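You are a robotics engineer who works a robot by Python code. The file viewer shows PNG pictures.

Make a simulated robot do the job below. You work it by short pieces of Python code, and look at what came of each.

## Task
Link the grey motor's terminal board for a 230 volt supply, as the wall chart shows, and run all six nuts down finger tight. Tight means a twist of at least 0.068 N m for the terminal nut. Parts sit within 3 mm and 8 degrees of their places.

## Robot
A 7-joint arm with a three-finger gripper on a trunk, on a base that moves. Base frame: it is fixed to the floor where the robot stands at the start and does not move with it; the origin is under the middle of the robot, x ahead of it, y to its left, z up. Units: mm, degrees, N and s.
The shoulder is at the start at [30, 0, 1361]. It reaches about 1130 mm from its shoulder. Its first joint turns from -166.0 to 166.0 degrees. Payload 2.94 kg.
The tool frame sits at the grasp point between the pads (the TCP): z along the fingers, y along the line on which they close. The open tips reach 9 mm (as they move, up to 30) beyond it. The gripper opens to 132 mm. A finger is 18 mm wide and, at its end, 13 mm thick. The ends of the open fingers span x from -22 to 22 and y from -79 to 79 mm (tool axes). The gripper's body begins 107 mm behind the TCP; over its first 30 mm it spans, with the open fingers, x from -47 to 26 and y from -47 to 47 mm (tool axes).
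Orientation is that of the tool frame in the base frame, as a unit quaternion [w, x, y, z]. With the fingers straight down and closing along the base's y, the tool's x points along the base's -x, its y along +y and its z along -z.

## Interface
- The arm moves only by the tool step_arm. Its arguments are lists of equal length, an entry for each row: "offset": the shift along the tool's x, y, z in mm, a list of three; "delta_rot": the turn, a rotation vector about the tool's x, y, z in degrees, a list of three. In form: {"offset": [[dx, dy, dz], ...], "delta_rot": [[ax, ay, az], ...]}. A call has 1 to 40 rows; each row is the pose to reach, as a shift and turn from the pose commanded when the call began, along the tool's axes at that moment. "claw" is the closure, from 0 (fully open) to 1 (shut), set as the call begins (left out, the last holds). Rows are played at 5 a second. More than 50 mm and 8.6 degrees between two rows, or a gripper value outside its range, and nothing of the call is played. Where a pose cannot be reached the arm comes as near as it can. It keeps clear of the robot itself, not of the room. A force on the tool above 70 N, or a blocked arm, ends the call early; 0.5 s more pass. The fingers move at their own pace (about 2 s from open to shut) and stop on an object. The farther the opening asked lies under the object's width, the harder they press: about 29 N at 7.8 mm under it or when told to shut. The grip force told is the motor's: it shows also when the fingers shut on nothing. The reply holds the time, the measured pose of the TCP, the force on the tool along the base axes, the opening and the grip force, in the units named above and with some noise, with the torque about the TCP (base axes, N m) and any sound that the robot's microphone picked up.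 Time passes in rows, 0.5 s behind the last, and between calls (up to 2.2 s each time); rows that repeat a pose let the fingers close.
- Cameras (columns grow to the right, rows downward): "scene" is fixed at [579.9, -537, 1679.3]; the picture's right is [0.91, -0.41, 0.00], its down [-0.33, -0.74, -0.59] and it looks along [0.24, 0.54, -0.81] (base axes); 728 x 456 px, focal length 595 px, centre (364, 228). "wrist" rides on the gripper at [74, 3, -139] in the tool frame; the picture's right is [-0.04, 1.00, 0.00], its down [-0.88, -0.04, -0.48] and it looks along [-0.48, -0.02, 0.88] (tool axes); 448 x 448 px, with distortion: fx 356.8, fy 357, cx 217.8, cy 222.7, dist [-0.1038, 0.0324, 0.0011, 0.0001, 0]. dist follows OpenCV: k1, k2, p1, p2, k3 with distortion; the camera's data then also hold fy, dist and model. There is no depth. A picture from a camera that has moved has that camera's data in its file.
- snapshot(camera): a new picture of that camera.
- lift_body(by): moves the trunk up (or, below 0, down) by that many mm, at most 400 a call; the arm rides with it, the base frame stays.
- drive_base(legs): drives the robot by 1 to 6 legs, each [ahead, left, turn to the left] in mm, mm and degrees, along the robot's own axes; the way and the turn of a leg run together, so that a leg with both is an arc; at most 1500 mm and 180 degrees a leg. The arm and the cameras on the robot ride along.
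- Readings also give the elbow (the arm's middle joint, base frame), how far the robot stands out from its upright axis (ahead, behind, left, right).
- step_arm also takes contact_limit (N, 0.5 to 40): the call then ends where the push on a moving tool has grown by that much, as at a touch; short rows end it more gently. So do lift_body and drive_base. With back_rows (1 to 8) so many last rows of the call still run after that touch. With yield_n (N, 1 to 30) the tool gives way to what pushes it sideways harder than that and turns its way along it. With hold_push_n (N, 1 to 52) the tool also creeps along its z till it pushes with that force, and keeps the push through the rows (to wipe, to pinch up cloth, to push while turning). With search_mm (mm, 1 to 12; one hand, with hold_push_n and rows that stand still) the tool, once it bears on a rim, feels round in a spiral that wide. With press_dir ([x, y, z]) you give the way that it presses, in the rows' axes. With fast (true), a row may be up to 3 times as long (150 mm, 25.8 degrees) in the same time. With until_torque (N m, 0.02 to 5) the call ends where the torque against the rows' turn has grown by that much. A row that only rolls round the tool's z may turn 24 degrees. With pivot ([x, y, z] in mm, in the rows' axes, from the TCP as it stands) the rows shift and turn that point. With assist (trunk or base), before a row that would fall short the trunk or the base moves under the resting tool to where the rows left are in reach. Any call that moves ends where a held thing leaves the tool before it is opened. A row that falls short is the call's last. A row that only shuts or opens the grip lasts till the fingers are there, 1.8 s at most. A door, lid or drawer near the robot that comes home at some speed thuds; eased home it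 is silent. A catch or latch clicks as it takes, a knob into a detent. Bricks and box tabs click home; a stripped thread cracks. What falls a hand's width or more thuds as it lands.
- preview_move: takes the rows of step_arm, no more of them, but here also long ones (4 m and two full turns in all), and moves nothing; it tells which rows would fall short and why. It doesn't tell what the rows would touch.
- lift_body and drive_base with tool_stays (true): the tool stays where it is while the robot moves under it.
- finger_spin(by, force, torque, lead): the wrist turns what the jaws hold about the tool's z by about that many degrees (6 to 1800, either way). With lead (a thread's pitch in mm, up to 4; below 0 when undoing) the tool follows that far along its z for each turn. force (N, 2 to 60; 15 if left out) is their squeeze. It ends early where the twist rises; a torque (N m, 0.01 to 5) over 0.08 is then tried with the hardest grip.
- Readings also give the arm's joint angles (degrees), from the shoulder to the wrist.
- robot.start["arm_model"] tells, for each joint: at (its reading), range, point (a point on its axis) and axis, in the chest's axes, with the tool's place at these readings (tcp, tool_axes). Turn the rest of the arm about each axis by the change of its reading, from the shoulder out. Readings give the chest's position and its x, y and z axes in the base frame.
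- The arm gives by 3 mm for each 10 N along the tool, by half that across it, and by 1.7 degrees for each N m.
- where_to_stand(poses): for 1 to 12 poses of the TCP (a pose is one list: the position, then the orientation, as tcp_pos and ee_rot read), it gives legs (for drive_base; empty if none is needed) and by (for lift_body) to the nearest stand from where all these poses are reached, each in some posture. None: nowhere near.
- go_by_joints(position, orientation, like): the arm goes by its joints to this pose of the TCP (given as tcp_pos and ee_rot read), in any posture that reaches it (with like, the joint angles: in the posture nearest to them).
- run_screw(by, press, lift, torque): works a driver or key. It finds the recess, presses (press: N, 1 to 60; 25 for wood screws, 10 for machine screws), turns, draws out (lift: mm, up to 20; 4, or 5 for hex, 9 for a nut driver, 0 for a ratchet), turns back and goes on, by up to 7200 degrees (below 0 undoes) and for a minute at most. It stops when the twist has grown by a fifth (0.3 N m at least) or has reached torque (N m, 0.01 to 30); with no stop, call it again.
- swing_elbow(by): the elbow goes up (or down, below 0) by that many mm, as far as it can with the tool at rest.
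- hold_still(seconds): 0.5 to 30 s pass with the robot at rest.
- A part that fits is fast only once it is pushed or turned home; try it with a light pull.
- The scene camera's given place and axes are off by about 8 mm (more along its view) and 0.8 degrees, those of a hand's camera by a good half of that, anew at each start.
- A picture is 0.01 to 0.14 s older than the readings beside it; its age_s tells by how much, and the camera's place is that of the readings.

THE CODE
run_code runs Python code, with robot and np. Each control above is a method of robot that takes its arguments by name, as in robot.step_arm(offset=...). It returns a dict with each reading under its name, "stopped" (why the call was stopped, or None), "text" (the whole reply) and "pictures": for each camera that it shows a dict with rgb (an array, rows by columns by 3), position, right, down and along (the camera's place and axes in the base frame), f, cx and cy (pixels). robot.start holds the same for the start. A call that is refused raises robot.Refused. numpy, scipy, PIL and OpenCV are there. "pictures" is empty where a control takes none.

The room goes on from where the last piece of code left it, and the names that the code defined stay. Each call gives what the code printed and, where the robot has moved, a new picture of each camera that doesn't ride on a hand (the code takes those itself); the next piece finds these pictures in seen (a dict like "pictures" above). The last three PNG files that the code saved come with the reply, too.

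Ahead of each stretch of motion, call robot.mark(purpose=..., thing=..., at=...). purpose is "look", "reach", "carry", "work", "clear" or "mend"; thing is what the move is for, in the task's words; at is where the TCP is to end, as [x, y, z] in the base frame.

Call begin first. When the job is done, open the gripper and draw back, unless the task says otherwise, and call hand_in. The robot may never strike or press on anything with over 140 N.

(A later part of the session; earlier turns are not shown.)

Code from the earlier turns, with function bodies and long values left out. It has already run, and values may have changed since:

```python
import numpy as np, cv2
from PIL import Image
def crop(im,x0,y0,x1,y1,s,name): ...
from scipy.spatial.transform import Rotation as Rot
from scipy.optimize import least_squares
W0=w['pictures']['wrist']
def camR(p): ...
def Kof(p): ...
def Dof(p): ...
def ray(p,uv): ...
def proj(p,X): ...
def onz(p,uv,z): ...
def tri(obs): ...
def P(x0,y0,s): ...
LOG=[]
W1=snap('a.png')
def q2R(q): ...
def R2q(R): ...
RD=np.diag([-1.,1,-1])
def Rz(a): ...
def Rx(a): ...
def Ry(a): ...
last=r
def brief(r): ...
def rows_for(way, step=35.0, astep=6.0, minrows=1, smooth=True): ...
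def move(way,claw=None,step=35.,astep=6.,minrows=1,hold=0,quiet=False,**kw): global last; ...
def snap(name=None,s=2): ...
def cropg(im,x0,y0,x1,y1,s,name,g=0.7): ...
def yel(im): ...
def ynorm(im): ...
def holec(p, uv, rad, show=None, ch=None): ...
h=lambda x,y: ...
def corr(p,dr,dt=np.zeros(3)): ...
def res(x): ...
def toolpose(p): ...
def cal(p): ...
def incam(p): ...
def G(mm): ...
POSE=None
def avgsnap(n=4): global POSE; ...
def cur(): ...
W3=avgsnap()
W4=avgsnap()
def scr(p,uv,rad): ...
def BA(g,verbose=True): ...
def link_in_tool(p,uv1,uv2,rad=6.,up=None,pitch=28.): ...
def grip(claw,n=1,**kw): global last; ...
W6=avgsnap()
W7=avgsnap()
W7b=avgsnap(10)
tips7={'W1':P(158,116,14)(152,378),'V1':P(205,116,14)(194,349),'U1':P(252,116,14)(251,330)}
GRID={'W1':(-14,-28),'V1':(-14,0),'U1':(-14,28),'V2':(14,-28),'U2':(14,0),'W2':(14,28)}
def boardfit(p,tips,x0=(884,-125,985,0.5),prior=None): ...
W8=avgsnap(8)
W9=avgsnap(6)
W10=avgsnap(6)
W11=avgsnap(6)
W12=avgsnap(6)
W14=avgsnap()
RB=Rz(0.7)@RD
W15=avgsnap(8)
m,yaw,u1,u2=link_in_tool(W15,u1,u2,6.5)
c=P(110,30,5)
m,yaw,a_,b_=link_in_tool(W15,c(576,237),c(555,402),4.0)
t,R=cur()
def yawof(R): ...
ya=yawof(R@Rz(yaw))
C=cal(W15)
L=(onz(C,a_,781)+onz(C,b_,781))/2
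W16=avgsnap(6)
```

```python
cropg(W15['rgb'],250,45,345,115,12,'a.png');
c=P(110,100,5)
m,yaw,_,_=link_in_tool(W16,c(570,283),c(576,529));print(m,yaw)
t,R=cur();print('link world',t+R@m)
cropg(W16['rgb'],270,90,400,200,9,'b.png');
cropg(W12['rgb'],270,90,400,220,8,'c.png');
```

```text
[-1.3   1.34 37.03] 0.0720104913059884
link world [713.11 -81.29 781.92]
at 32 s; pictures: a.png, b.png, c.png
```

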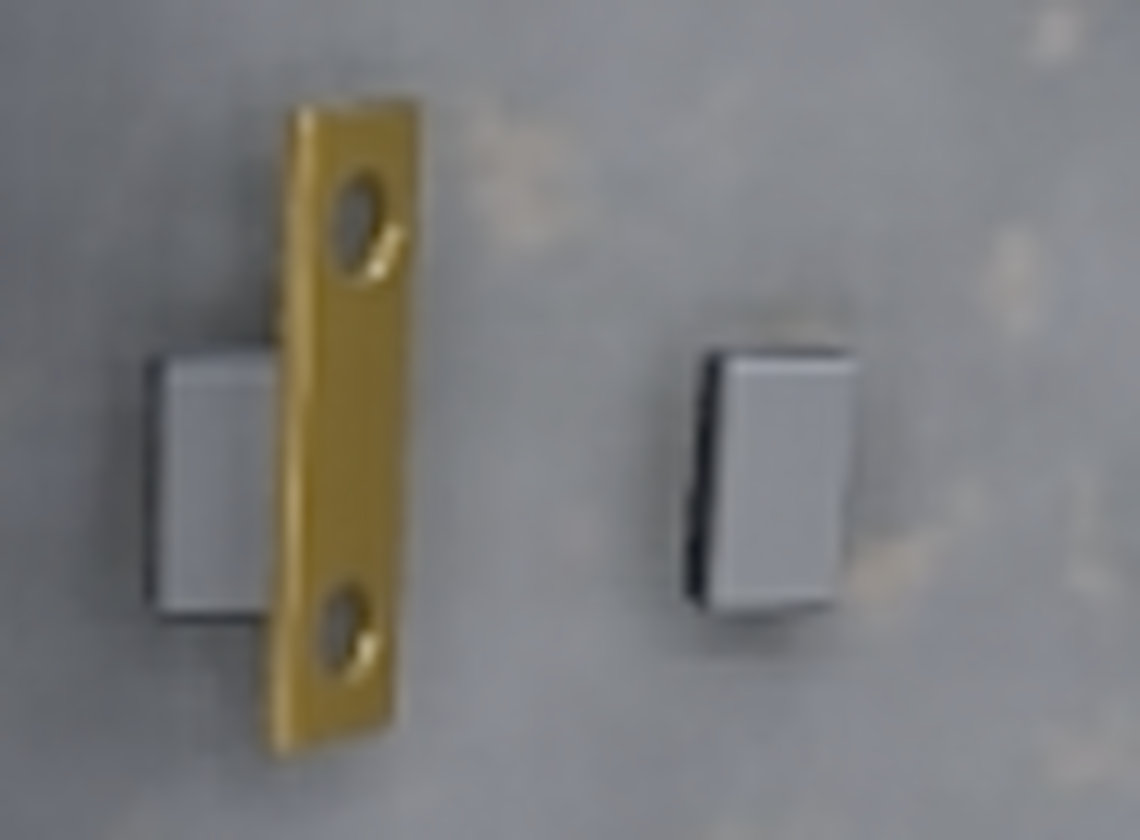

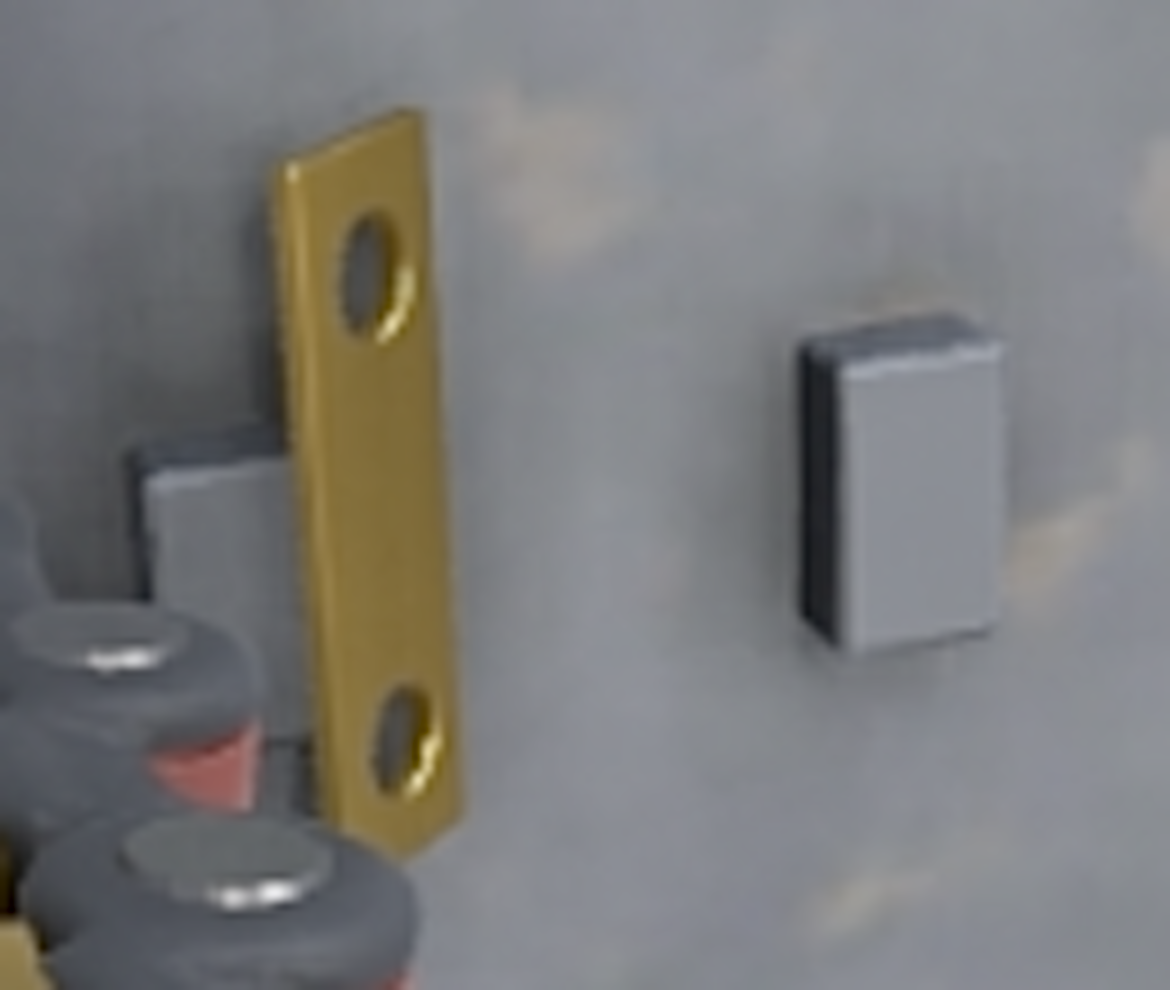

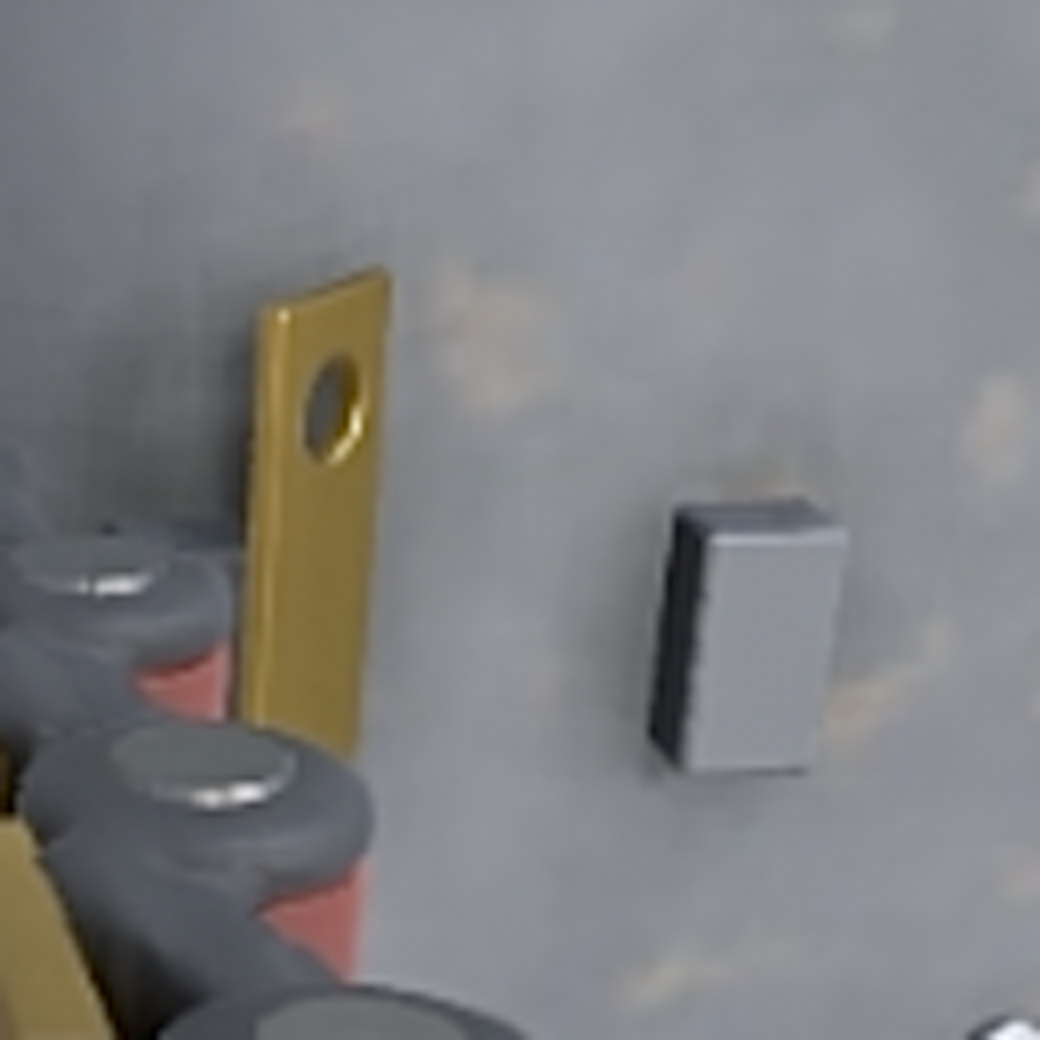

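```python
pa=P(250,45,12);pb=P(270,90,9);pc=P(270,90,8)
F={'tl':((722,358),(840,372),(707,537)),'tr':((858,358),(1003,345),(849,533)),'bl':((706,607),(845,655),(683,772)),'br':((836,603),(995,628),(808,768)),'foot':((703,347),(800,342),(674,508)),
'Bhi1':((304,108),(290,165),(282,312)),'Blo1':((420,100),(425,108),(390,268)),'Bhi2':((285,755),None,None),'Bh1':((358,222),(368,275),(328,408)),'Bh2':((345,626),(400,738),None),'Blo2':((395,722),(466,815),None),
'blkB':((162,362),(146,480),None)}
for k,(a,b,c_) in F.items():
    o=[(cal(W15),pa(*a))]
    if b: o.append((cal(W16),pb(*b)))
    if c_: o.append((cal(W12),pc(*c_)))
    if len(o)>1: print(k,tri(o))
C=cal(W16)
for k in ('tl','tr','bl','br'): print(k,onz(C,pb(*F[k][1]),780.9))
top=onz(C,pb(*F['tl'][1]),780.9)
for z in (773,774,775,776): print(z,onz(C,pb(*F['foot'][1]),z)-top)
print('blockB',onz(C,pb(146,480),780.9))
```

```text
tl (array([698.03,  -7.6 , 778.84]), [0.46, 0.83, 0.53])
tr (array([697.96,   2.16, 778.61]), [0.4, 0.61, 0.42])
bl (array([715.39,  -6.87, 778.37]), [0.62, 0.81, 0.52])
br (array([715.24,   2.44, 778.09]), [0.27, 0.68, 0.49])
foot (array([698.07,  -7.45, 771.98]), [0.4, 0.8, 0.5])
Bhi1 (array([681.37, -38.59, 781.64]), [0.6, 0.66, 0.17])
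Blo1 (array([681.42, -28.78, 771.  ]), [0.62, 0.89, 0.48])
Bh1 (array([689.29, -33.6 , 776.12]), [0.55, 0.76, 0.32])
Bh2 (array([716.97, -33.3 , 778.18]), [0.49, 0.49])
Blo2 (array([724.82, -28.31, 773.18]), [0.5, 0.5])
blkB (array([698.47, -47.4 , 779.21]), [0.61, 0.61])
tl [697.65  -7.5  780.9 ]
tr [697.45   1.85 780.9 ]
bl [714.68  -6.98 780.9 ]
br [714.36   1.97 780.9 ]
773 [ 0.32  0.52 -7.9 ]
774 [ 0.02  0.17 -6.9 ]
775 [-0.28 -0.19 -5.9 ]
776 [-0.59 -0.55 -4.9 ]
blockB [697.88 -47.04 780.9 ]
at 32 s; pictures: none, as the robot has not moved
```

```python
t,R=cur()
Rt=Rz(-4)@RD
move([([712.3,-82.3,806],Rt),([712.3,-82.3,793],Rt)],step=3,contact_limit=2.5)
W17=avgsnap(6)
cropg(W17['rgb'],150,120,290,250,7,'a.png');
```

```text
t 34.8 tcp [713.5, -81.5, 800.0] q [0.001, 0.034, 0.999, -0.002] F [0.7, -1.4, 2.0] T [0.02, 0.04, -0.02] gap 22.1 gf 0.0 stop stopped in row 11: the force on the tool changed by as much as was asked; the commanded pose now lies on the row's line, as far along as the tool got
    joints allow a turn about the tool's z of: [330.0, -340.0] | stopped in row 11: the force on the tool changed by as much as was asked; the commanded pose now lies on the row's line, as far along as the tool got
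tool from cam [714.36 -82.21 798.45] rot [-0.21  0.06 -3.82] | read-cam [-0.86  0.71  1.55] [-0.03 -0.17 -0.08]
at 35 s; pictures: scene, a.png
```

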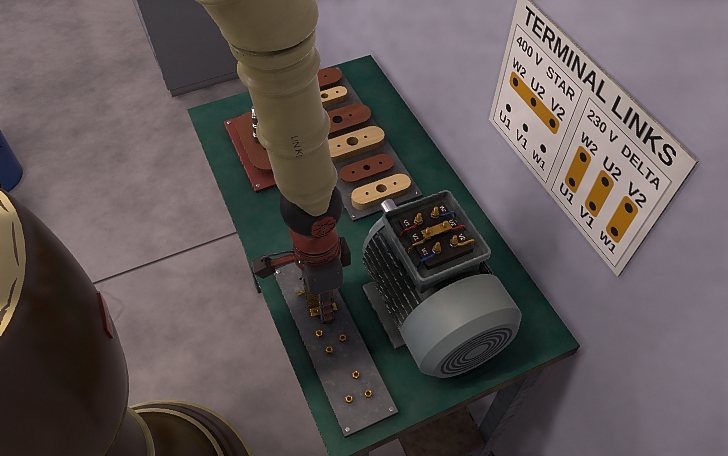

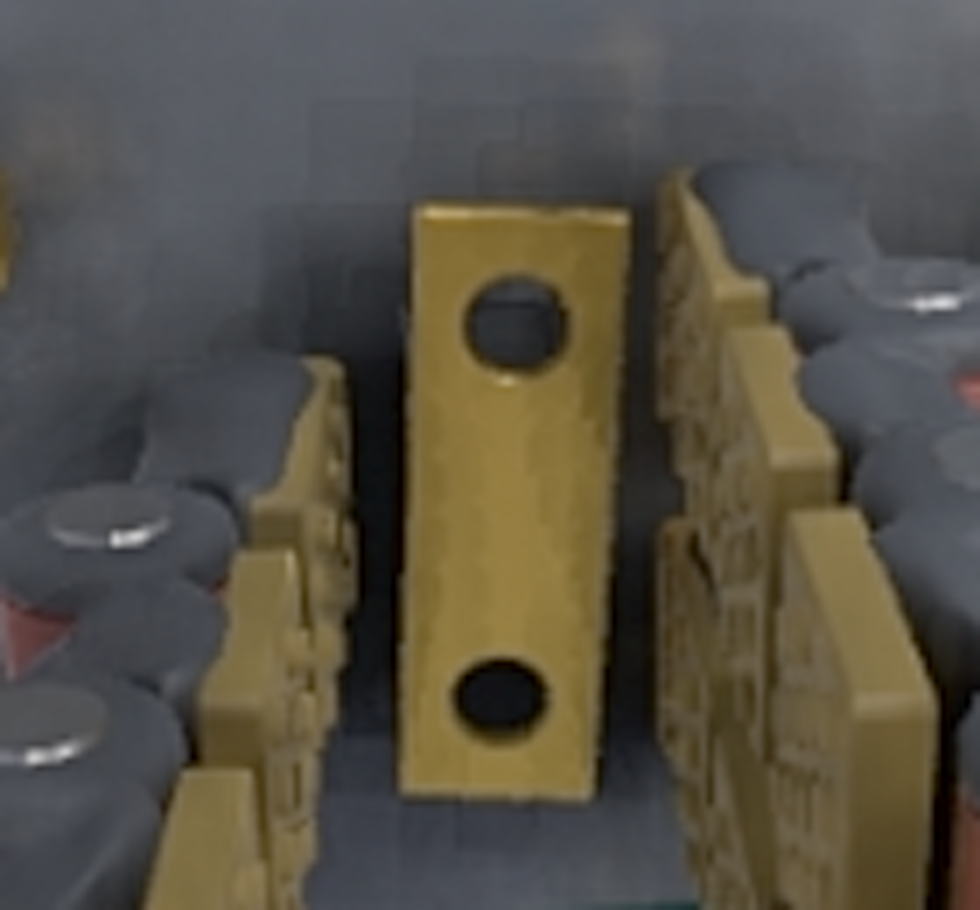

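```python
c=P(150,120,7)
m,yaw,u1,u2=link_in_tool(W17,c(517,323),c(500,697),6.5);print(m,yaw)
t,R=cur()
move([(t+[0,0,2.3],None)],claw=G(8),hold=4)
W18=avgsnap(6)
m,yaw,u1,u2=link_in_tool(W18,c(500,310),c(508,680),6.5);print(m,yaw)
cropg(W18['rgb'],150,120,290,250,7,'a.png');
```

```text
[ 0.32  0.13 17.66] 3.69670979498808
t 36.2 tcp [713.1, -81.9, 801.7] q [0.001, 0.035, 0.999, 0.001] F [0.2, -0.3, 0.4] T [-0.01, -0.02, 0.01] gap 14.3 gf 18.4 stop None
    mean force: [0.08, -0.14, 0.04] | joints allow a turn about the tool's z of: [330.0, -340.0]
tool from cam [714.72 -82.94 800.23] rot [ 0.19  0.04 -3.96] | read-cam [-1.62  1.04  1.47] [-0.08 -0.15 -0.05]
[-0.41 -0.17 18.81] -0.12330785260688482
at 36 s; pictures: scene, a.png
```

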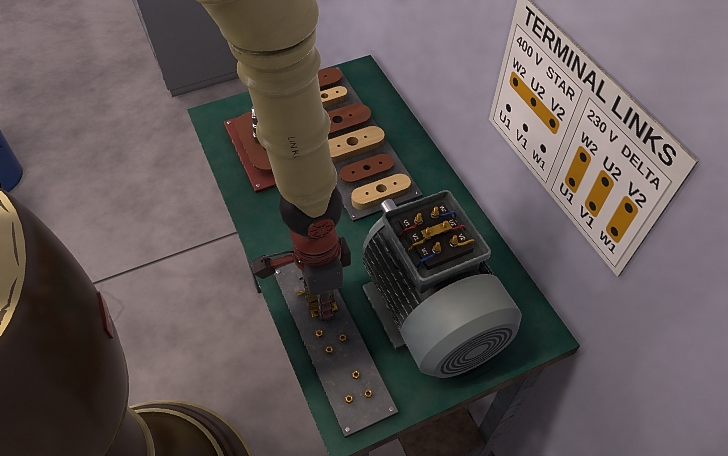

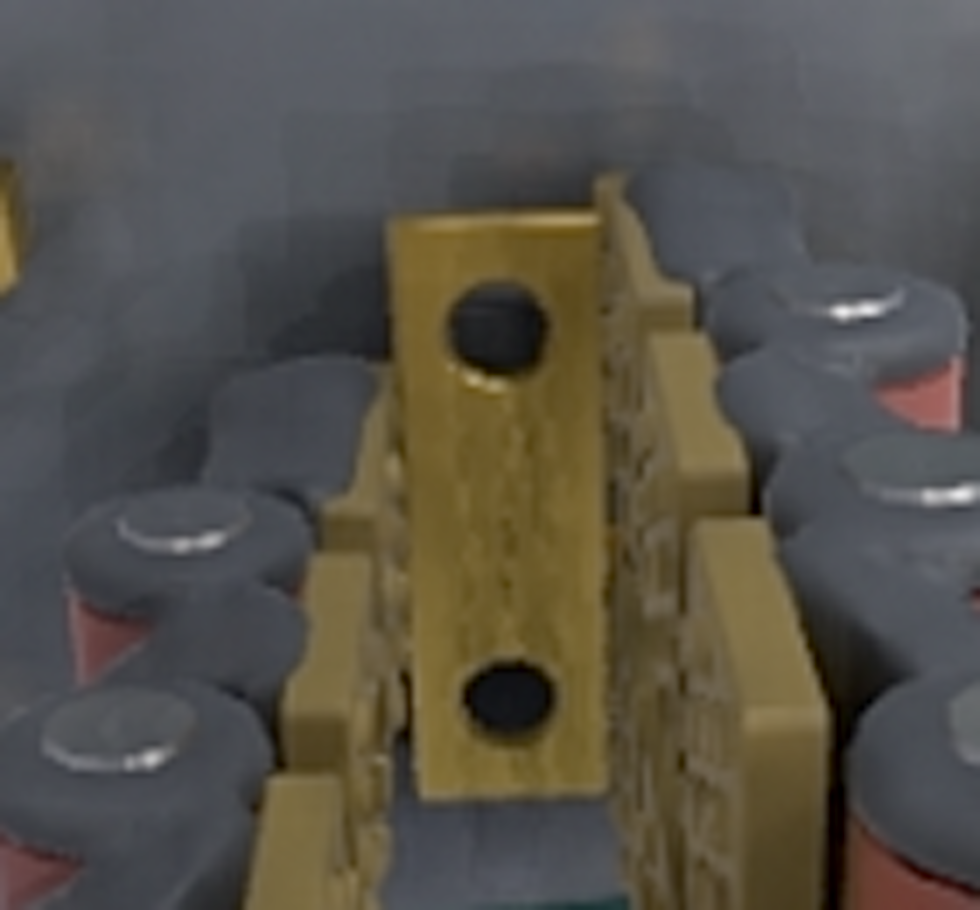

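```python
robot.mark(purpose='carry',thing='second link onto studs U1 and W2',at=[883,-97.5,999])
t,R=cur()
move([(t+[0,0,20],None)],step=7)
W19=avgsnap(6)
m,yaw,u1,u2=link_in_tool(W19,u1,u2,6.5);print(m,yaw,u1,u2)
Image.fromarray(np.hstack([cropg(W7['rgb'],190,135,255,240,9,None),cropg(W19['rgb'],190,135,255,240,9,None)])).save('c.png')
```

```text
t 37.5 tcp [711.5, -80.9, 821.6] q [0.001, 0.035, 0.999, 0.001] F [0.5, -0.8, 0.9] T [0.03, -0.02, 0.01] gap 14.3 gf 18.0 stop None
    joints allow a turn about the tool's z of: [170.0, -340.0]
tool from cam [713.15 -82.87 821.46] rot [ 0.12  0.02 -3.93] | read-cam [-1.65  1.97  0.14] [-0.01 -0.14 -0.08]
[-0.6  -0.12 19.21] 0.022268162934510505 [220.86 166.62] [222.3  219.48]
at 37 s; pictures: scene, c.png
```

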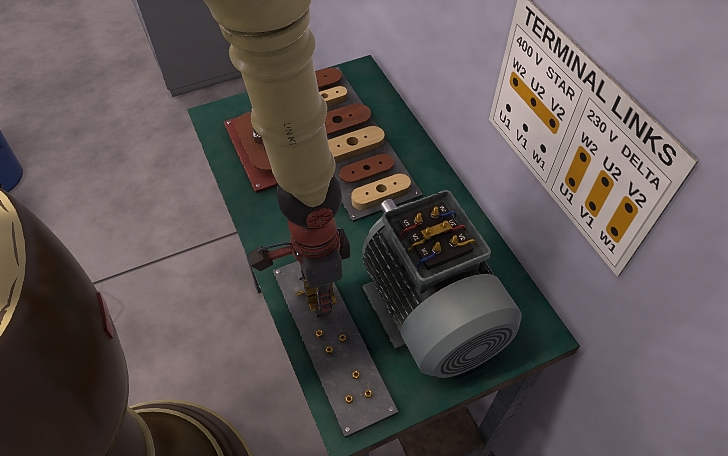

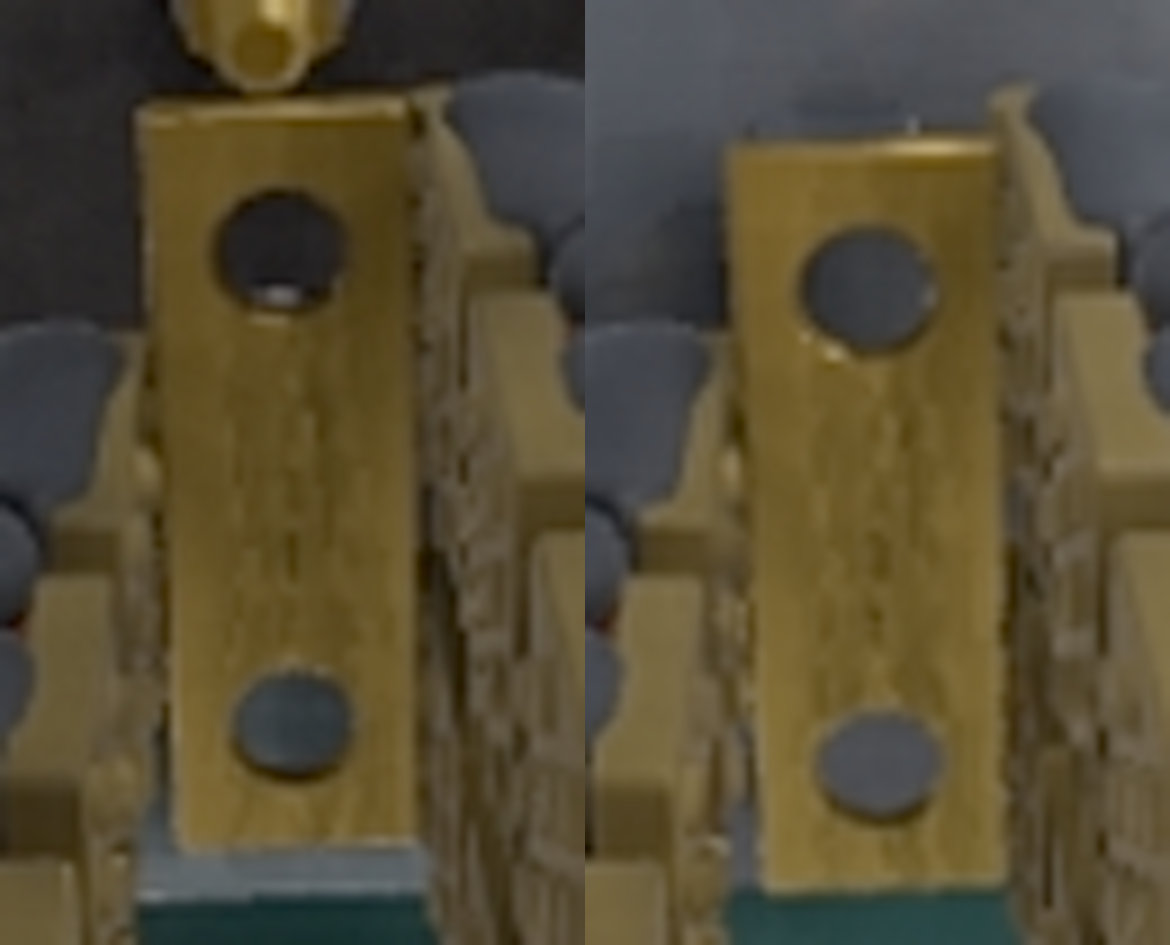

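```python
t,R=cur(); RB=Rz(0.7)@RD
move([(t+[3,0,40],None),([745,-86,975],RB),([820,-93,1040],RB),([884,-98,1030],RB)],step=38)
W20=avgsnap(8)
m,yaw,u1,u2=link_in_tool(W20,u1,u2,6.5);print(m,yaw,u1,u2)
cropg(W20['rgb'],90,100,270,240,6,'a.png');
```

```text
t 40.3 tcp [881.2, -95.2, 1031.6] q [0.002, -0.006, 1.0, -0.002] F [-0.3, 0.6, -0.1] T [-0.03, 0.02, 0.0] gap 14.3 gf 18.3 stop None
    joints allow a turn about the tool's z of: [170.0, -170.0]
tool from cam [ 882.49  -96.49 1032.41] rot [-0.12 -0.23  0.68] | read-cam [-1.29  1.29 -0.81] [-0.11  0.    0.01]
[-0.47 -0.12 18.71] 0.05536521004755955 [220.86 166.7 ] [222.27 219.72]
at 40 s; pictures: scene, a.png
```

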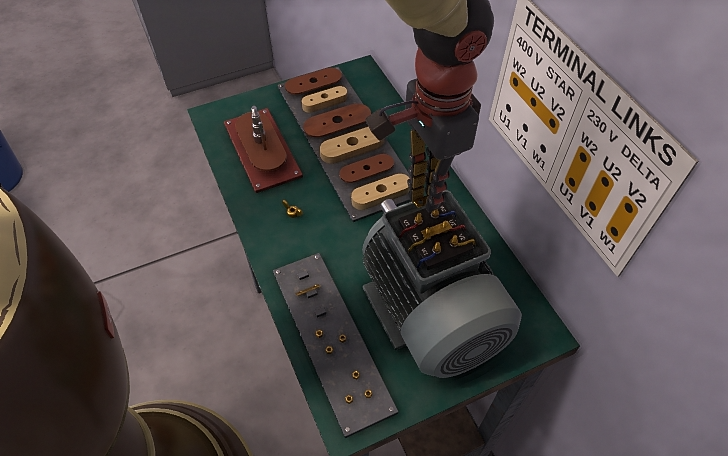

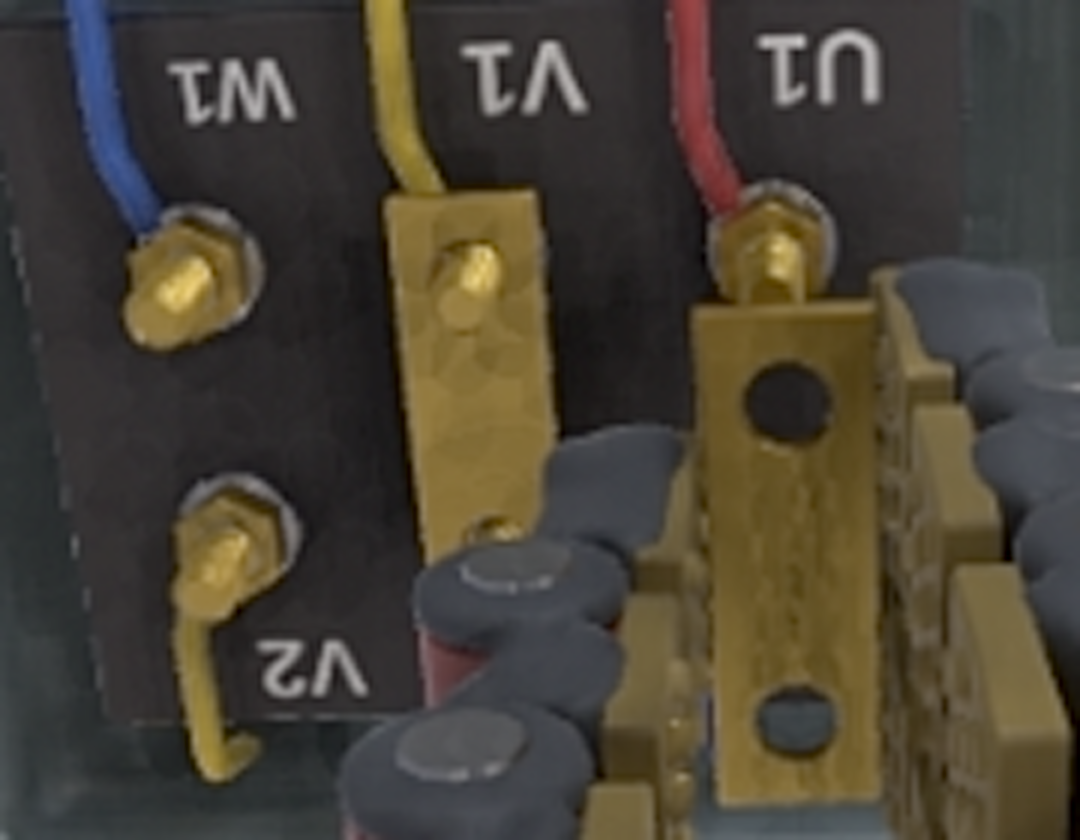

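```python
c=P(90,100,6)
a=[cropg(W20['rgb'],x-14,y-18,x+14,y+18,14,None) for x,y in ((120,148),(168,146),(128,192))]
Image.fromarray(np.hstack(a)).save('a.png')
# orthophotos of the board plane
B0=np.array([883.5,-125.6,985.0]); BY=0.7
def b2w(X): return B0+np.atleast_2d(X)@Rz(BY).T
def w2b(X): return (np.atleast_2d(X)-B0)@Rz(BY)
def ortho(C,z,x0=-40,x1=40,y0=-55,y1=55,res=0.2):
    xs=np.arange(x0,x1,res);ys=np.arange(y0,y1,res)
    Xg,Yg=np.meshgrid(xs,ys,indexing='ij')
    uv=proj(C,b2w(np.c_[Xg.ravel(),Yg.ravel(),np.full(Xg.size,z)])).astype(np.float32)
    return cv2.remap(C['rgb'],uv[:,0].reshape(Xg.shape),uv[:,1].reshape(Xg.shape),cv2.INTER_CUBIC)
o=[ortho(cal(p),-19) for p in (W7b,W11,W20,W1)]
Image.fromarray(np.vstack([np.hstack(o[:2]),np.hstack(o[2:])])).save('b.png')
```

```text
at 40 s; pictures: a.png, b.png
```

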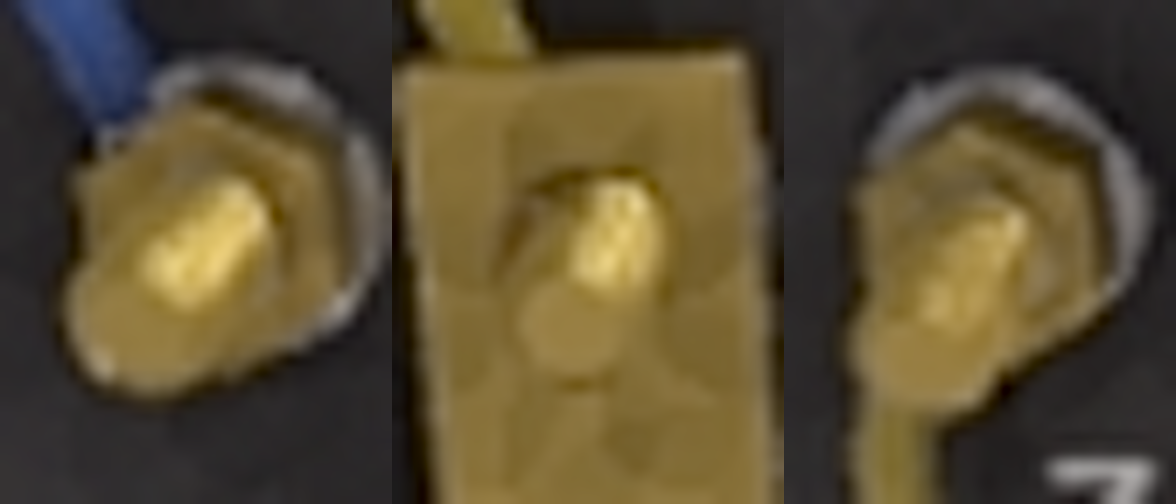

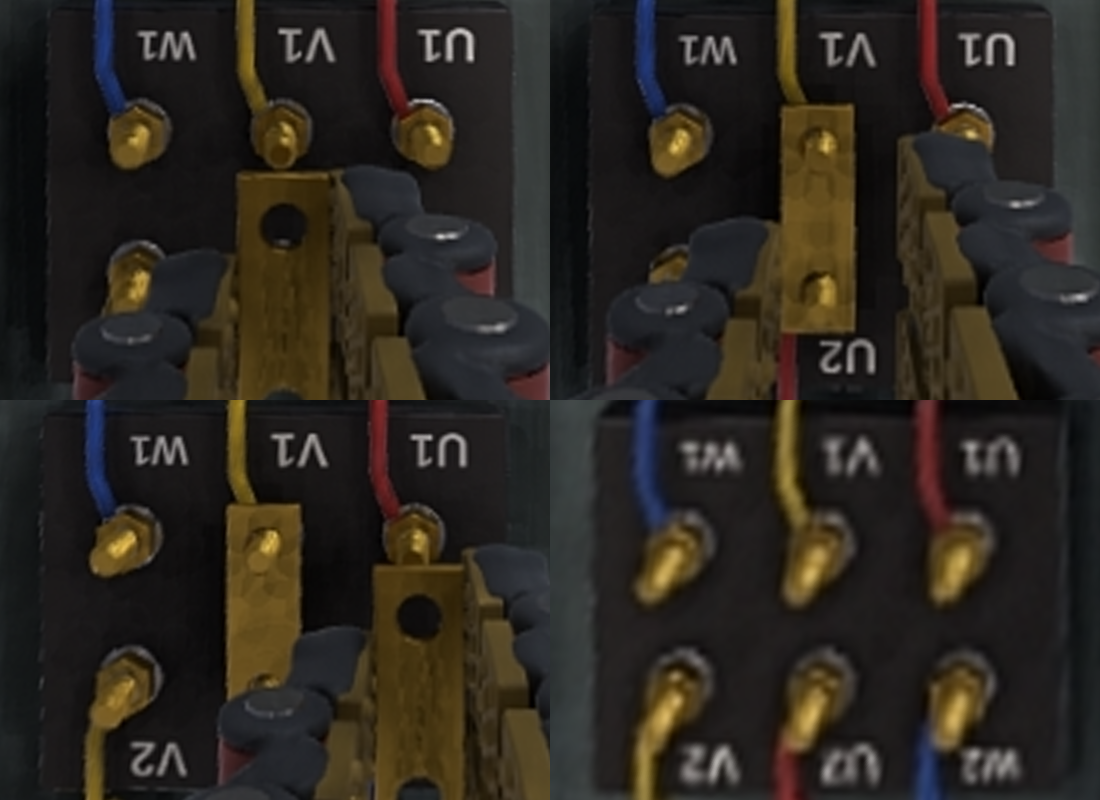

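```python
ZB=-19.
LAB={'W1':(-31,-22.5),'V1':(-31,5.5),'U1':(-31,33.5),'V2':(31.5,-23.5),'U2':(31,4.5),'W2':(31,33)}
def lum(im): 
    f=im.astype(np.float32); return f.min(-1)
def patch(C,c,hx,hy,res=0.2): return lum(ortho(C,ZB,c[0]-hx,c[0]+hx+1e-6,c[1]-hy,c[1]+hy+1e-6,res))
TM={k:patch(cal(p),LAB[k],4.6,6.8) for k,p in {'W1':W7b,'V1':W7b,'U1':W7b,'V2':W20,'U2':W11}.items()}
def findlabels(C,srch=5,thr=0.85):
    out={}
    for k,T in TM.items():
        I=patch(C,LAB[k],4.6+srch,6.8+srch)
        r_=cv2.matchTemplate(I,T,cv2.TM_CCOEFF_NORMED); i,j=np.unravel_index(r_.argmax(),r_.shape)
        if r_.max()<thr or i in(0,r_.shape[0]-1) or j in (0,r_.shape[1]-1): continue
        di=0.5*(r_[i-1,j]-r_[i+1,j])/(r_[i-1,j]-2*r_[i,j]+r_[i+1,j]); dj=0.5*(r_[i,j-1]-r_[i,j+1])/(r_[i,j-1]-2*r_[i,j]+r_[i,j+1])
        X=[LAB[k][0]+(i+di)*0.2-srch,LAB[k][1]+(j+dj)*0.2-srch,ZB]
        out[k]=(proj(C,b2w(X))[0],float(r_.max()))
    return out
BV={'W7':W7b,'W8':W8,'W9':W9,'W10':W10,'W11':W11,'W20':W20}
LO={v:findlabels(cal(p)) for v,p in BV.items()}
for v in LO: print(v,{k:round(x[1],2) for k,x in LO[v].items()})
c8=P(140,110,7)
TO={'W7':tips7,'W8':{'W1':P(150,134,14)(160,345),'U1':P(260,134,14)(245,283)},'W9':{'W1':c8(155,404)},'W10':{'W1':c8(137,438)},'W11':{'W1':P(140,90,7)(190,457)},
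'W20':{'W1':P(106,130,14)(133,328),'V1':P(154,128,14)(178,326),'V2':P(114,174,14)(138,350)}}
def adj(C,t0,x):
    # shift (3) and turn (3, deg) the whole tool about t0
    Rd=Rot.from_rotvec(np.radians(x[3:6])).as_matrix(); q=dict(C)
    q['position']=t0+Rd@(C['position']-t0)+x[:3]
    for k in ('right','down','along'): q[k]=Rd@C[k]
    return q
def boardBA():
    vs=list(BV); ls=list(TM)
    Cs={v:cal(BV[v]) for v in vs}; ts={v:toolpose(BV[v])[0] for v in vs}
    def res(x):
        zb=x[0];L=x[1:1+2*len(ls)].reshape(-1,2);Pv=x[1+2*len(ls):].reshape(-1,6);r=[]
        for v,pv in zip(vs,Pv):
            C=adj(Cs[v],ts[v],pv)
            for k,(uv,_) in LO[v].items(): r+=list((proj(C,b2w([*L[ls.index(k)],zb]))[0]-uv)/0.1)
            for k,uv in TO.get(v,{}).items(): r+=list((proj(C,b2w([*GRID[k],0]))[0]-uv)/0.3)
            r+=list(pv/np.array([1.5,1.5,1.5,.15,.15,.3]))
        return np.array(r)
    s=least_squares(res,np.r_[ZB,np.array([LAB[k] for k in ls]).ravel(),np.zeros(6*len(vs))])
    x=s.x;print('zb',x[0],'rms',np.sqrt(np.mean(s.fun**2)))
    L=x[1:1+2*len(ls)].reshape(-1,2)
    for v,pv in zip(vs,x[1+2*len(ls):].reshape(-1,6)): print(v,pv,ts[v]+pv[:3],BV[v]['tcp'])
    return {k:np.array([*l,x[0]]) for k,l in zip(ls,L)}
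L3=boardBA();print(L3)
```

```text
W7 {'W1': 1.0, 'V1': 1.0, 'U1': 1.0}
W8 {'W1': 0.98, 'V1': 0.98, 'U1': 0.98}
W9 {'W1': 0.98, 'V1': 0.98, 'U1': 0.98}
W10 {'W1': 0.97, 'V1': 0.97, 'U1': 0.99}
W11 {'W1': 0.98, 'V1': 0.98, 'U1': 0.98, 'U2': 1.0}
W20 {'W1': 0.98, 'V1': 0.98, 'U1': 0.98, 'V2': 1.0}
zb -17.621789959590647 rms 0.5690997172413033
W7 [ 0.6  -1.07 -0.59 -0.   -0.11  0.03] [ 885.19 -124.7  1039.68] [ 883.9 -124.5 1039.9]
W8 [-0.6   0.34  0.16  0.03  0.06  0.05] [ 885.57 -124.77 1011.98] [ 883.7 -124.2 1011.3]
W9 [-0.41  0.13 -0.01  0.    0.02 -0.06] [ 883.8  -125.98 1002.92] [ 882.6 -124.5 1002.4]
W10 [ 1.17  0.25  0.34 -0.06  0.02 -0.05] [ 883.72 -125.91  996.93] [ 883.2 -125.4  997.3]
W11 [-0.31  0.6   0.2   0.06 -0.03 -0.07] [ 876.08 -121.82 1047.05] [ 875.6 -121.3 1044.6]
W20 [-0.38  0.28 -0.17 -0.04 -0.04  0.08] [ 882.12  -96.21 1032.24] [ 881.2  -95.2 1031.6]
{'W1': array([-30.59, -23.38, -17.62]), 'V1': array([-30.63,   4.38, -17.62]), 'U1': array([-30.63,  32.12, -17.62]), 'V2': array([ 30.5 , -22.83, -17.62]), 'U2': array([ 30.18,   5.14, -17.62])}
at 40 s; pictures: none, as the robot has not moved
```

```python
def loc(p,verbose=True,extra=None):
    global POSE
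    C0=cal(p); t0,R0=toolpose(p); x=np.zeros(6)
    for it in range(2):
        Lb=findlabels(adj(C0,t0,x))
        Lb={k:v for k,v in Lb.items() if k in L3}
        if len(Lb)<1: print('no labels'); return None
        def res(x):
            C=adj(C0,t0,x)
            r=[(proj(C,b2w(L3[k]))[0]-uv)/0.12 for k,(uv,_) in Lb.items()]
            if extra: r+=[(proj(C,b2w(X))[0]-uv)/sg for X,uv,sg in extra]
            return np.r_[np.concatenate(r),x/np.array([1.2,1.2,.8,.12,.12,.2])]
        s=least_squares(res,x); x=s.x
    t=t0+x[:3]; R=Rot.from_rotvec(np.radians(x[3:])).as_matrix()@R0
    p['C']=adj(C0,t0,x); p['t']=t; p['R']=R
    if verbose: print('loc',list(Lb),'tool in board',w2b(t)[0],'rot',np.degrees(Rot.from_matrix(R@(Rz(BY)@RD).T).as_rotvec()),'corr',x,'rms %.2f'%np.sqrt(np.mean(s.fun**2)))
    if p is LOG[-1]: POSE=(id(last),t,R)
    return t,R
loc(W20)
mC=np.array([-0.5,-0.12,18.9]); RB=Rz(BY)@RD
tg=b2w([0,28,0])[0]-RB@mC
move([(tg+[0,0,4.0],RB)],step=12,contact_limit=4)
W21=avgsnap(6);loc(W21)
print('target in board',w2b(tg))
cropg(W21['rgb'],120,110,280,240,7,'a.png');
```

```text
loc ['W1', 'V1', 'U1', 'V2'] tool in board [-1.02 29.35 47.23] rot [-0.12 -0.27  0.05] corr [-0.37  0.23 -0.18 -0.   -0.04  0.08] rms 0.29
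t 41.7 tcp [882.5, -98.6, 1006.0] q [0.002, -0.006, 1.0, -0.002] F [-0.4, 0.5, 0.8] T [-0.02, 0.02, 0.01] gap 14.3 gf 18.5 stop None
    joints allow a turn about the tool's z of: [170.0, -170.0]
tool from cam [ 883.58  -98.99 1006.59] rot [-0.11 -0.14  0.66] | read-cam [-1.08  0.39 -0.59] [-0.12 -0.09  0.02]
loc ['W1', 'V1', 'U1', 'V2'] tool in board [ 0.58 27.7  22.56] rot [-0.14 -0.25  0.05] corr [ 0.16  1.1   0.96 -0.03 -0.1   0.09] rms 0.61
target in board [[-0.5  28.12 18.9 ]]
at 42 s; pictures: scene, a.png
```

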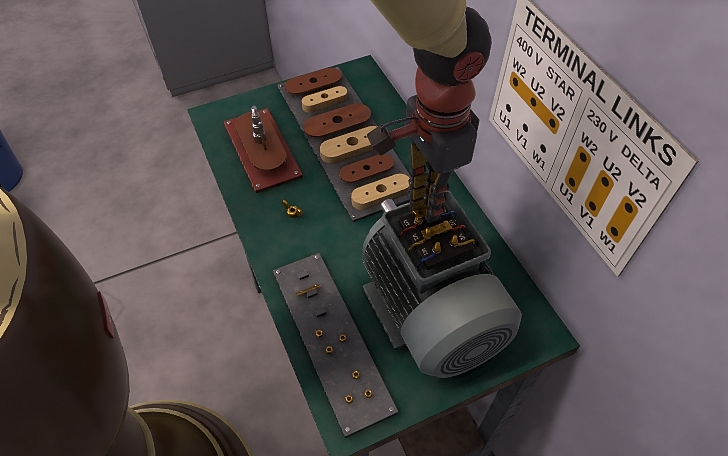

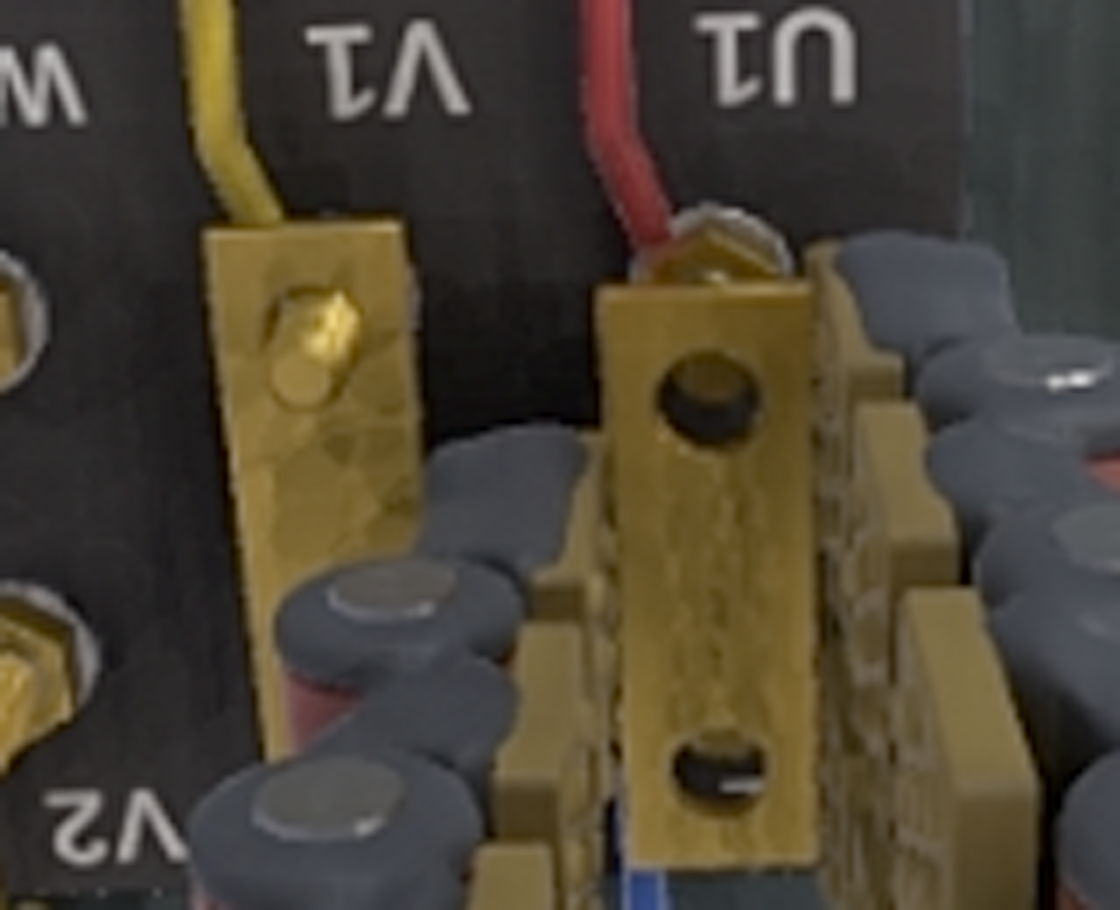

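```python
move([(tg+[0,0,2.2],RB),(tg+[0,0,-5.5],RB)],step=2.0,contact_limit=2.5)
W22=avgsnap(6);loc(W22)
cropg(W22['rgb'],120,110,280,240,7,'a.png');
```

```text
t 43.4 tcp [882.8, -97.0, 1000.7] q [-0.001, -0.006, 1.0, -0.001] F [-1.3, -0.6, -0.6] T [0.02, -0.01, -0.01] gap 14.3 gf 18.5 stop stopped in row 6: the force on the tool changed by as much as was asked; the commanded pose now lies on the row's line, as far along as the tool got
    joints allow a turn about the tool's z of: [170.0, -170.0] | stopped in row 6: the force on the tool changed by as much as was asked; the commanded pose now lies on the row's line, as far along as the tool got
tool from cam [ 882.23  -96.46 1002.57] rot [-0.05  0.33  0.65] | read-cam [ 0.57 -0.54 -1.87] [-0.07 -0.22  0.03]
loc ['W1', 'V1', 'U1', 'V2'] tool in board [-0.13 28.4  16.94] rot [-0.03  0.25  0.04] corr [ 0.79 -0.75 -0.63  0.01 -0.08  0.08] rms 0.56
at 43 s; pictures: scene, a.png
```

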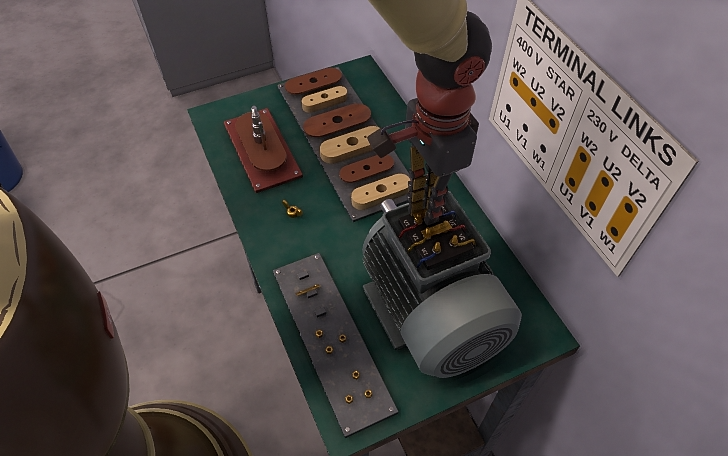

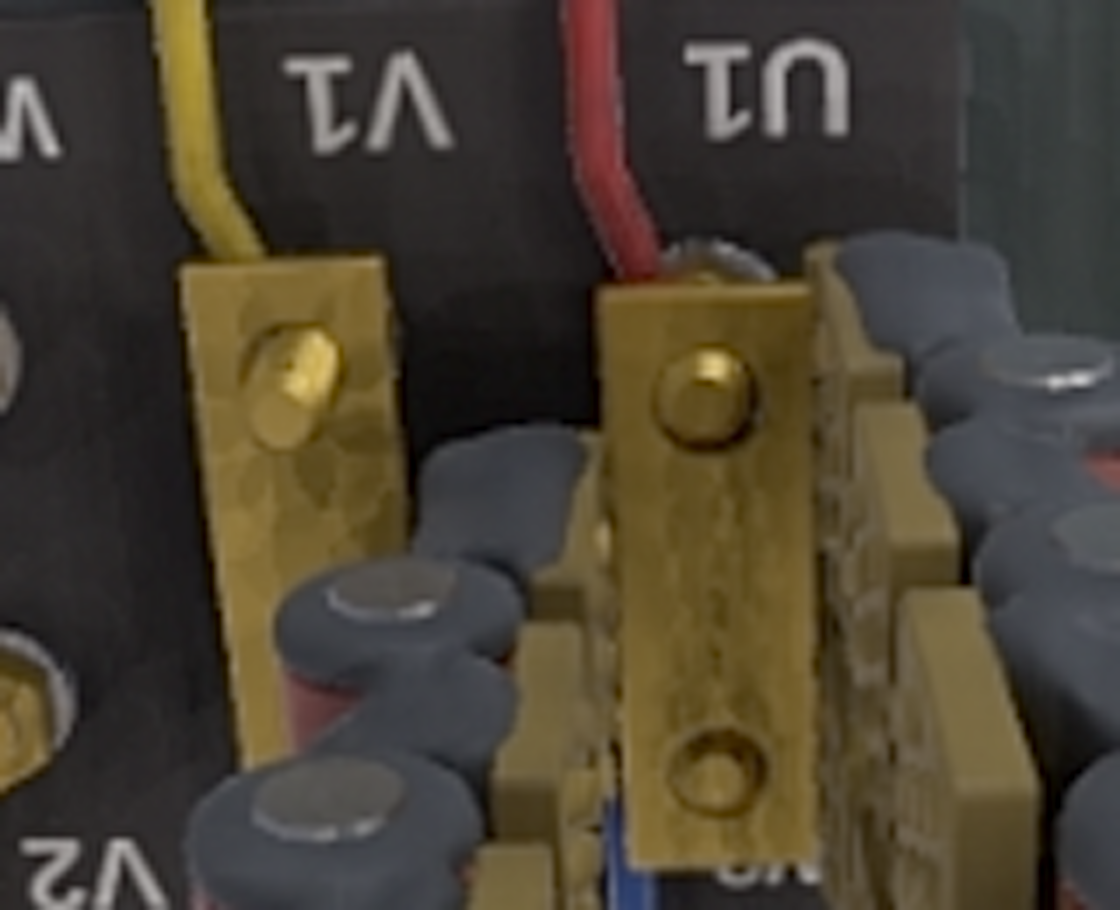

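```python
t,R=cur()
move([(t+[-0.4,-0.1,-1],None),(t+[-0.4,-0.1,-5],None)],step=1.3,contact_limit=4)
W23=avgsnap(6);loc(W23)
cropg(W23['rgb'],120,110,280,240,7,'a.png');
```

```text
t 44.8 tcp [881.9, -97.6, 995.5] q [-0.001, -0.006, 1.0, -0.001] F [0.2, 0.1, 0.1] T [0.0, -0.04, 0.06] gap 14.3 gf 18.8 stop None
    joints allow a turn about the tool's z of: [170.0, -170.0]
tool from cam [883.09 -97.76 996.14] rot [-0.02  0.43  0.68] | read-cam [-1.19  0.16 -0.64] [-0.1  -0.32  0.01]
loc ['W1', 'V1', 'U1', 'V2'] tool in board [-0.53 28.13 12.06] rot [-0.05  0.32  0.04] corr [-0.46  0.28  0.92 -0.03 -0.11  0.07] rms 0.56
at 45 s; pictures: scene, a.png
```

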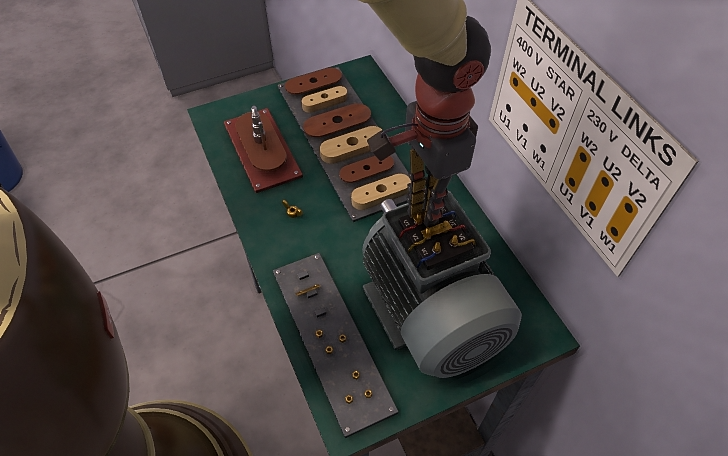

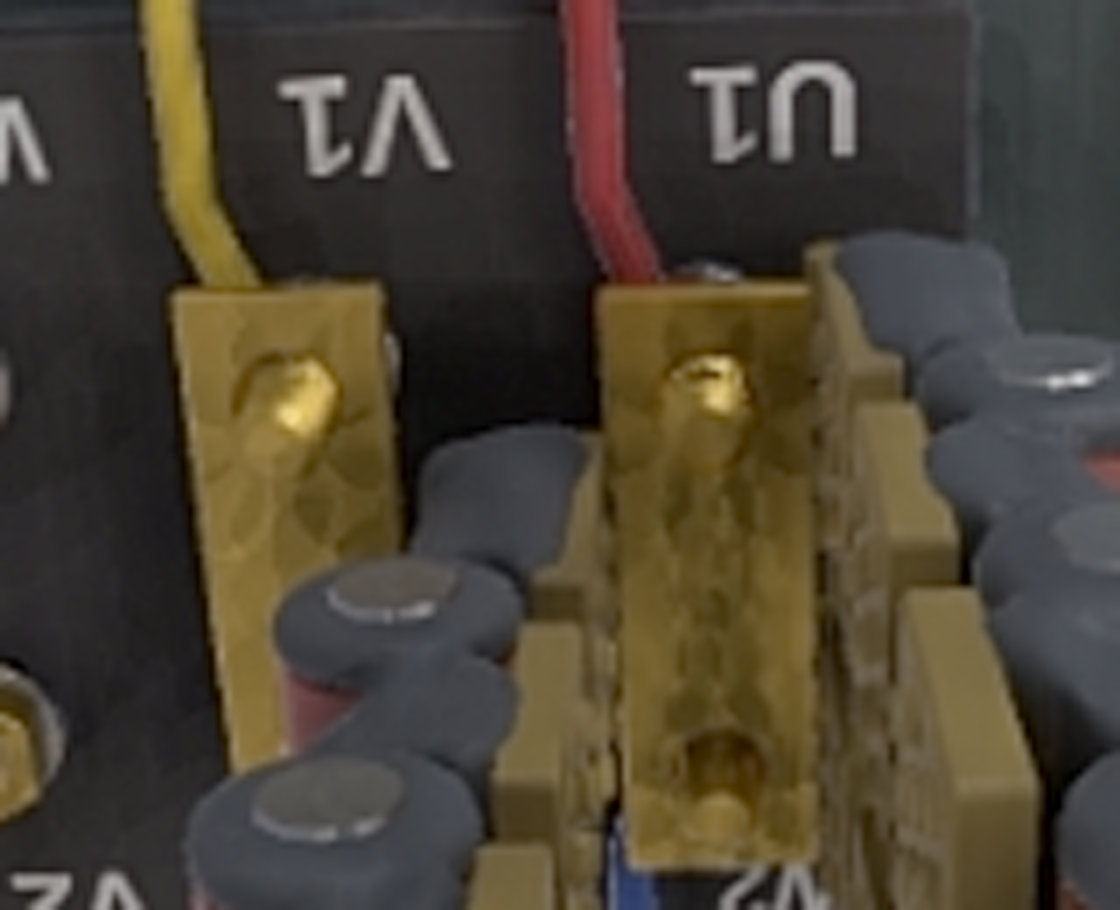

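```python
robot.mark(purpose='clear',thing='second link',at=[875,-90,1050])
last=robot.step_arm(offset=[[0,0,0],[0,0.4,0],[0,0.8,0],[0,0.8,0]],delta_rot=[[0,0,0]]*4,claw=G(17.5));brief(last)
t,R=cur()
move([(t+[0,0,22],None),(t+[-6,0,52],Rz(-12)@RD)],step=22)
W24=avgsnap(6);loc(W24)
cropg(W24['rgb'],80,70,300,240,5,'a.png');
# tip corner against opening
ims=[]
for p,u in ((W0,378),(W3,251),(W4,247),(W11,241),(W19,238),(W15,233)):
    ims.append(cropg(p['rgb'],u-8,135,u+16,175,8,None))
Image.fromarray(np.hstack(ims)).save('b.png')
```

```text
t 46.2 tcp [882.3, -96.7, 996.4] q [-0.002, -0.006, 1.0, -0.001] F [-0.2, 0.0, -1.1] T [0.01, 0.0, 0.02] gap 17.3 gf 0.0 stop None
    joints allow a turn about the tool's z of: [170.0, -170.0]
t 47.9 tcp [875.2, -95.8, 1047.8] q [0.0, 0.104, 0.995, 0.003] F [0.3, -0.2, 0.4] T [0.01, -0.01, 0.04] gap 17.3 gf 0.1 stop None
    joints allow a turn about the tool's z of: [160.0, -180.0]
tool from cam [ 877.41  -96.89 1048.1 ] rot [  0.32   0.11 -11.93] | read-cam [-2.21  1.09 -0.3 ] [ 0.01 -0.11 -0.01]
loc ['W1', 'V1', 'U1'] tool in board [-5.86 28.67 62.87] rot [  0.33   0.11 -12.67] corr [-0.12 -0.11 -0.23  0.01 -0.   -0.05] rms 0.14
at 48 s; pictures: scene, a.png, b.png
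```

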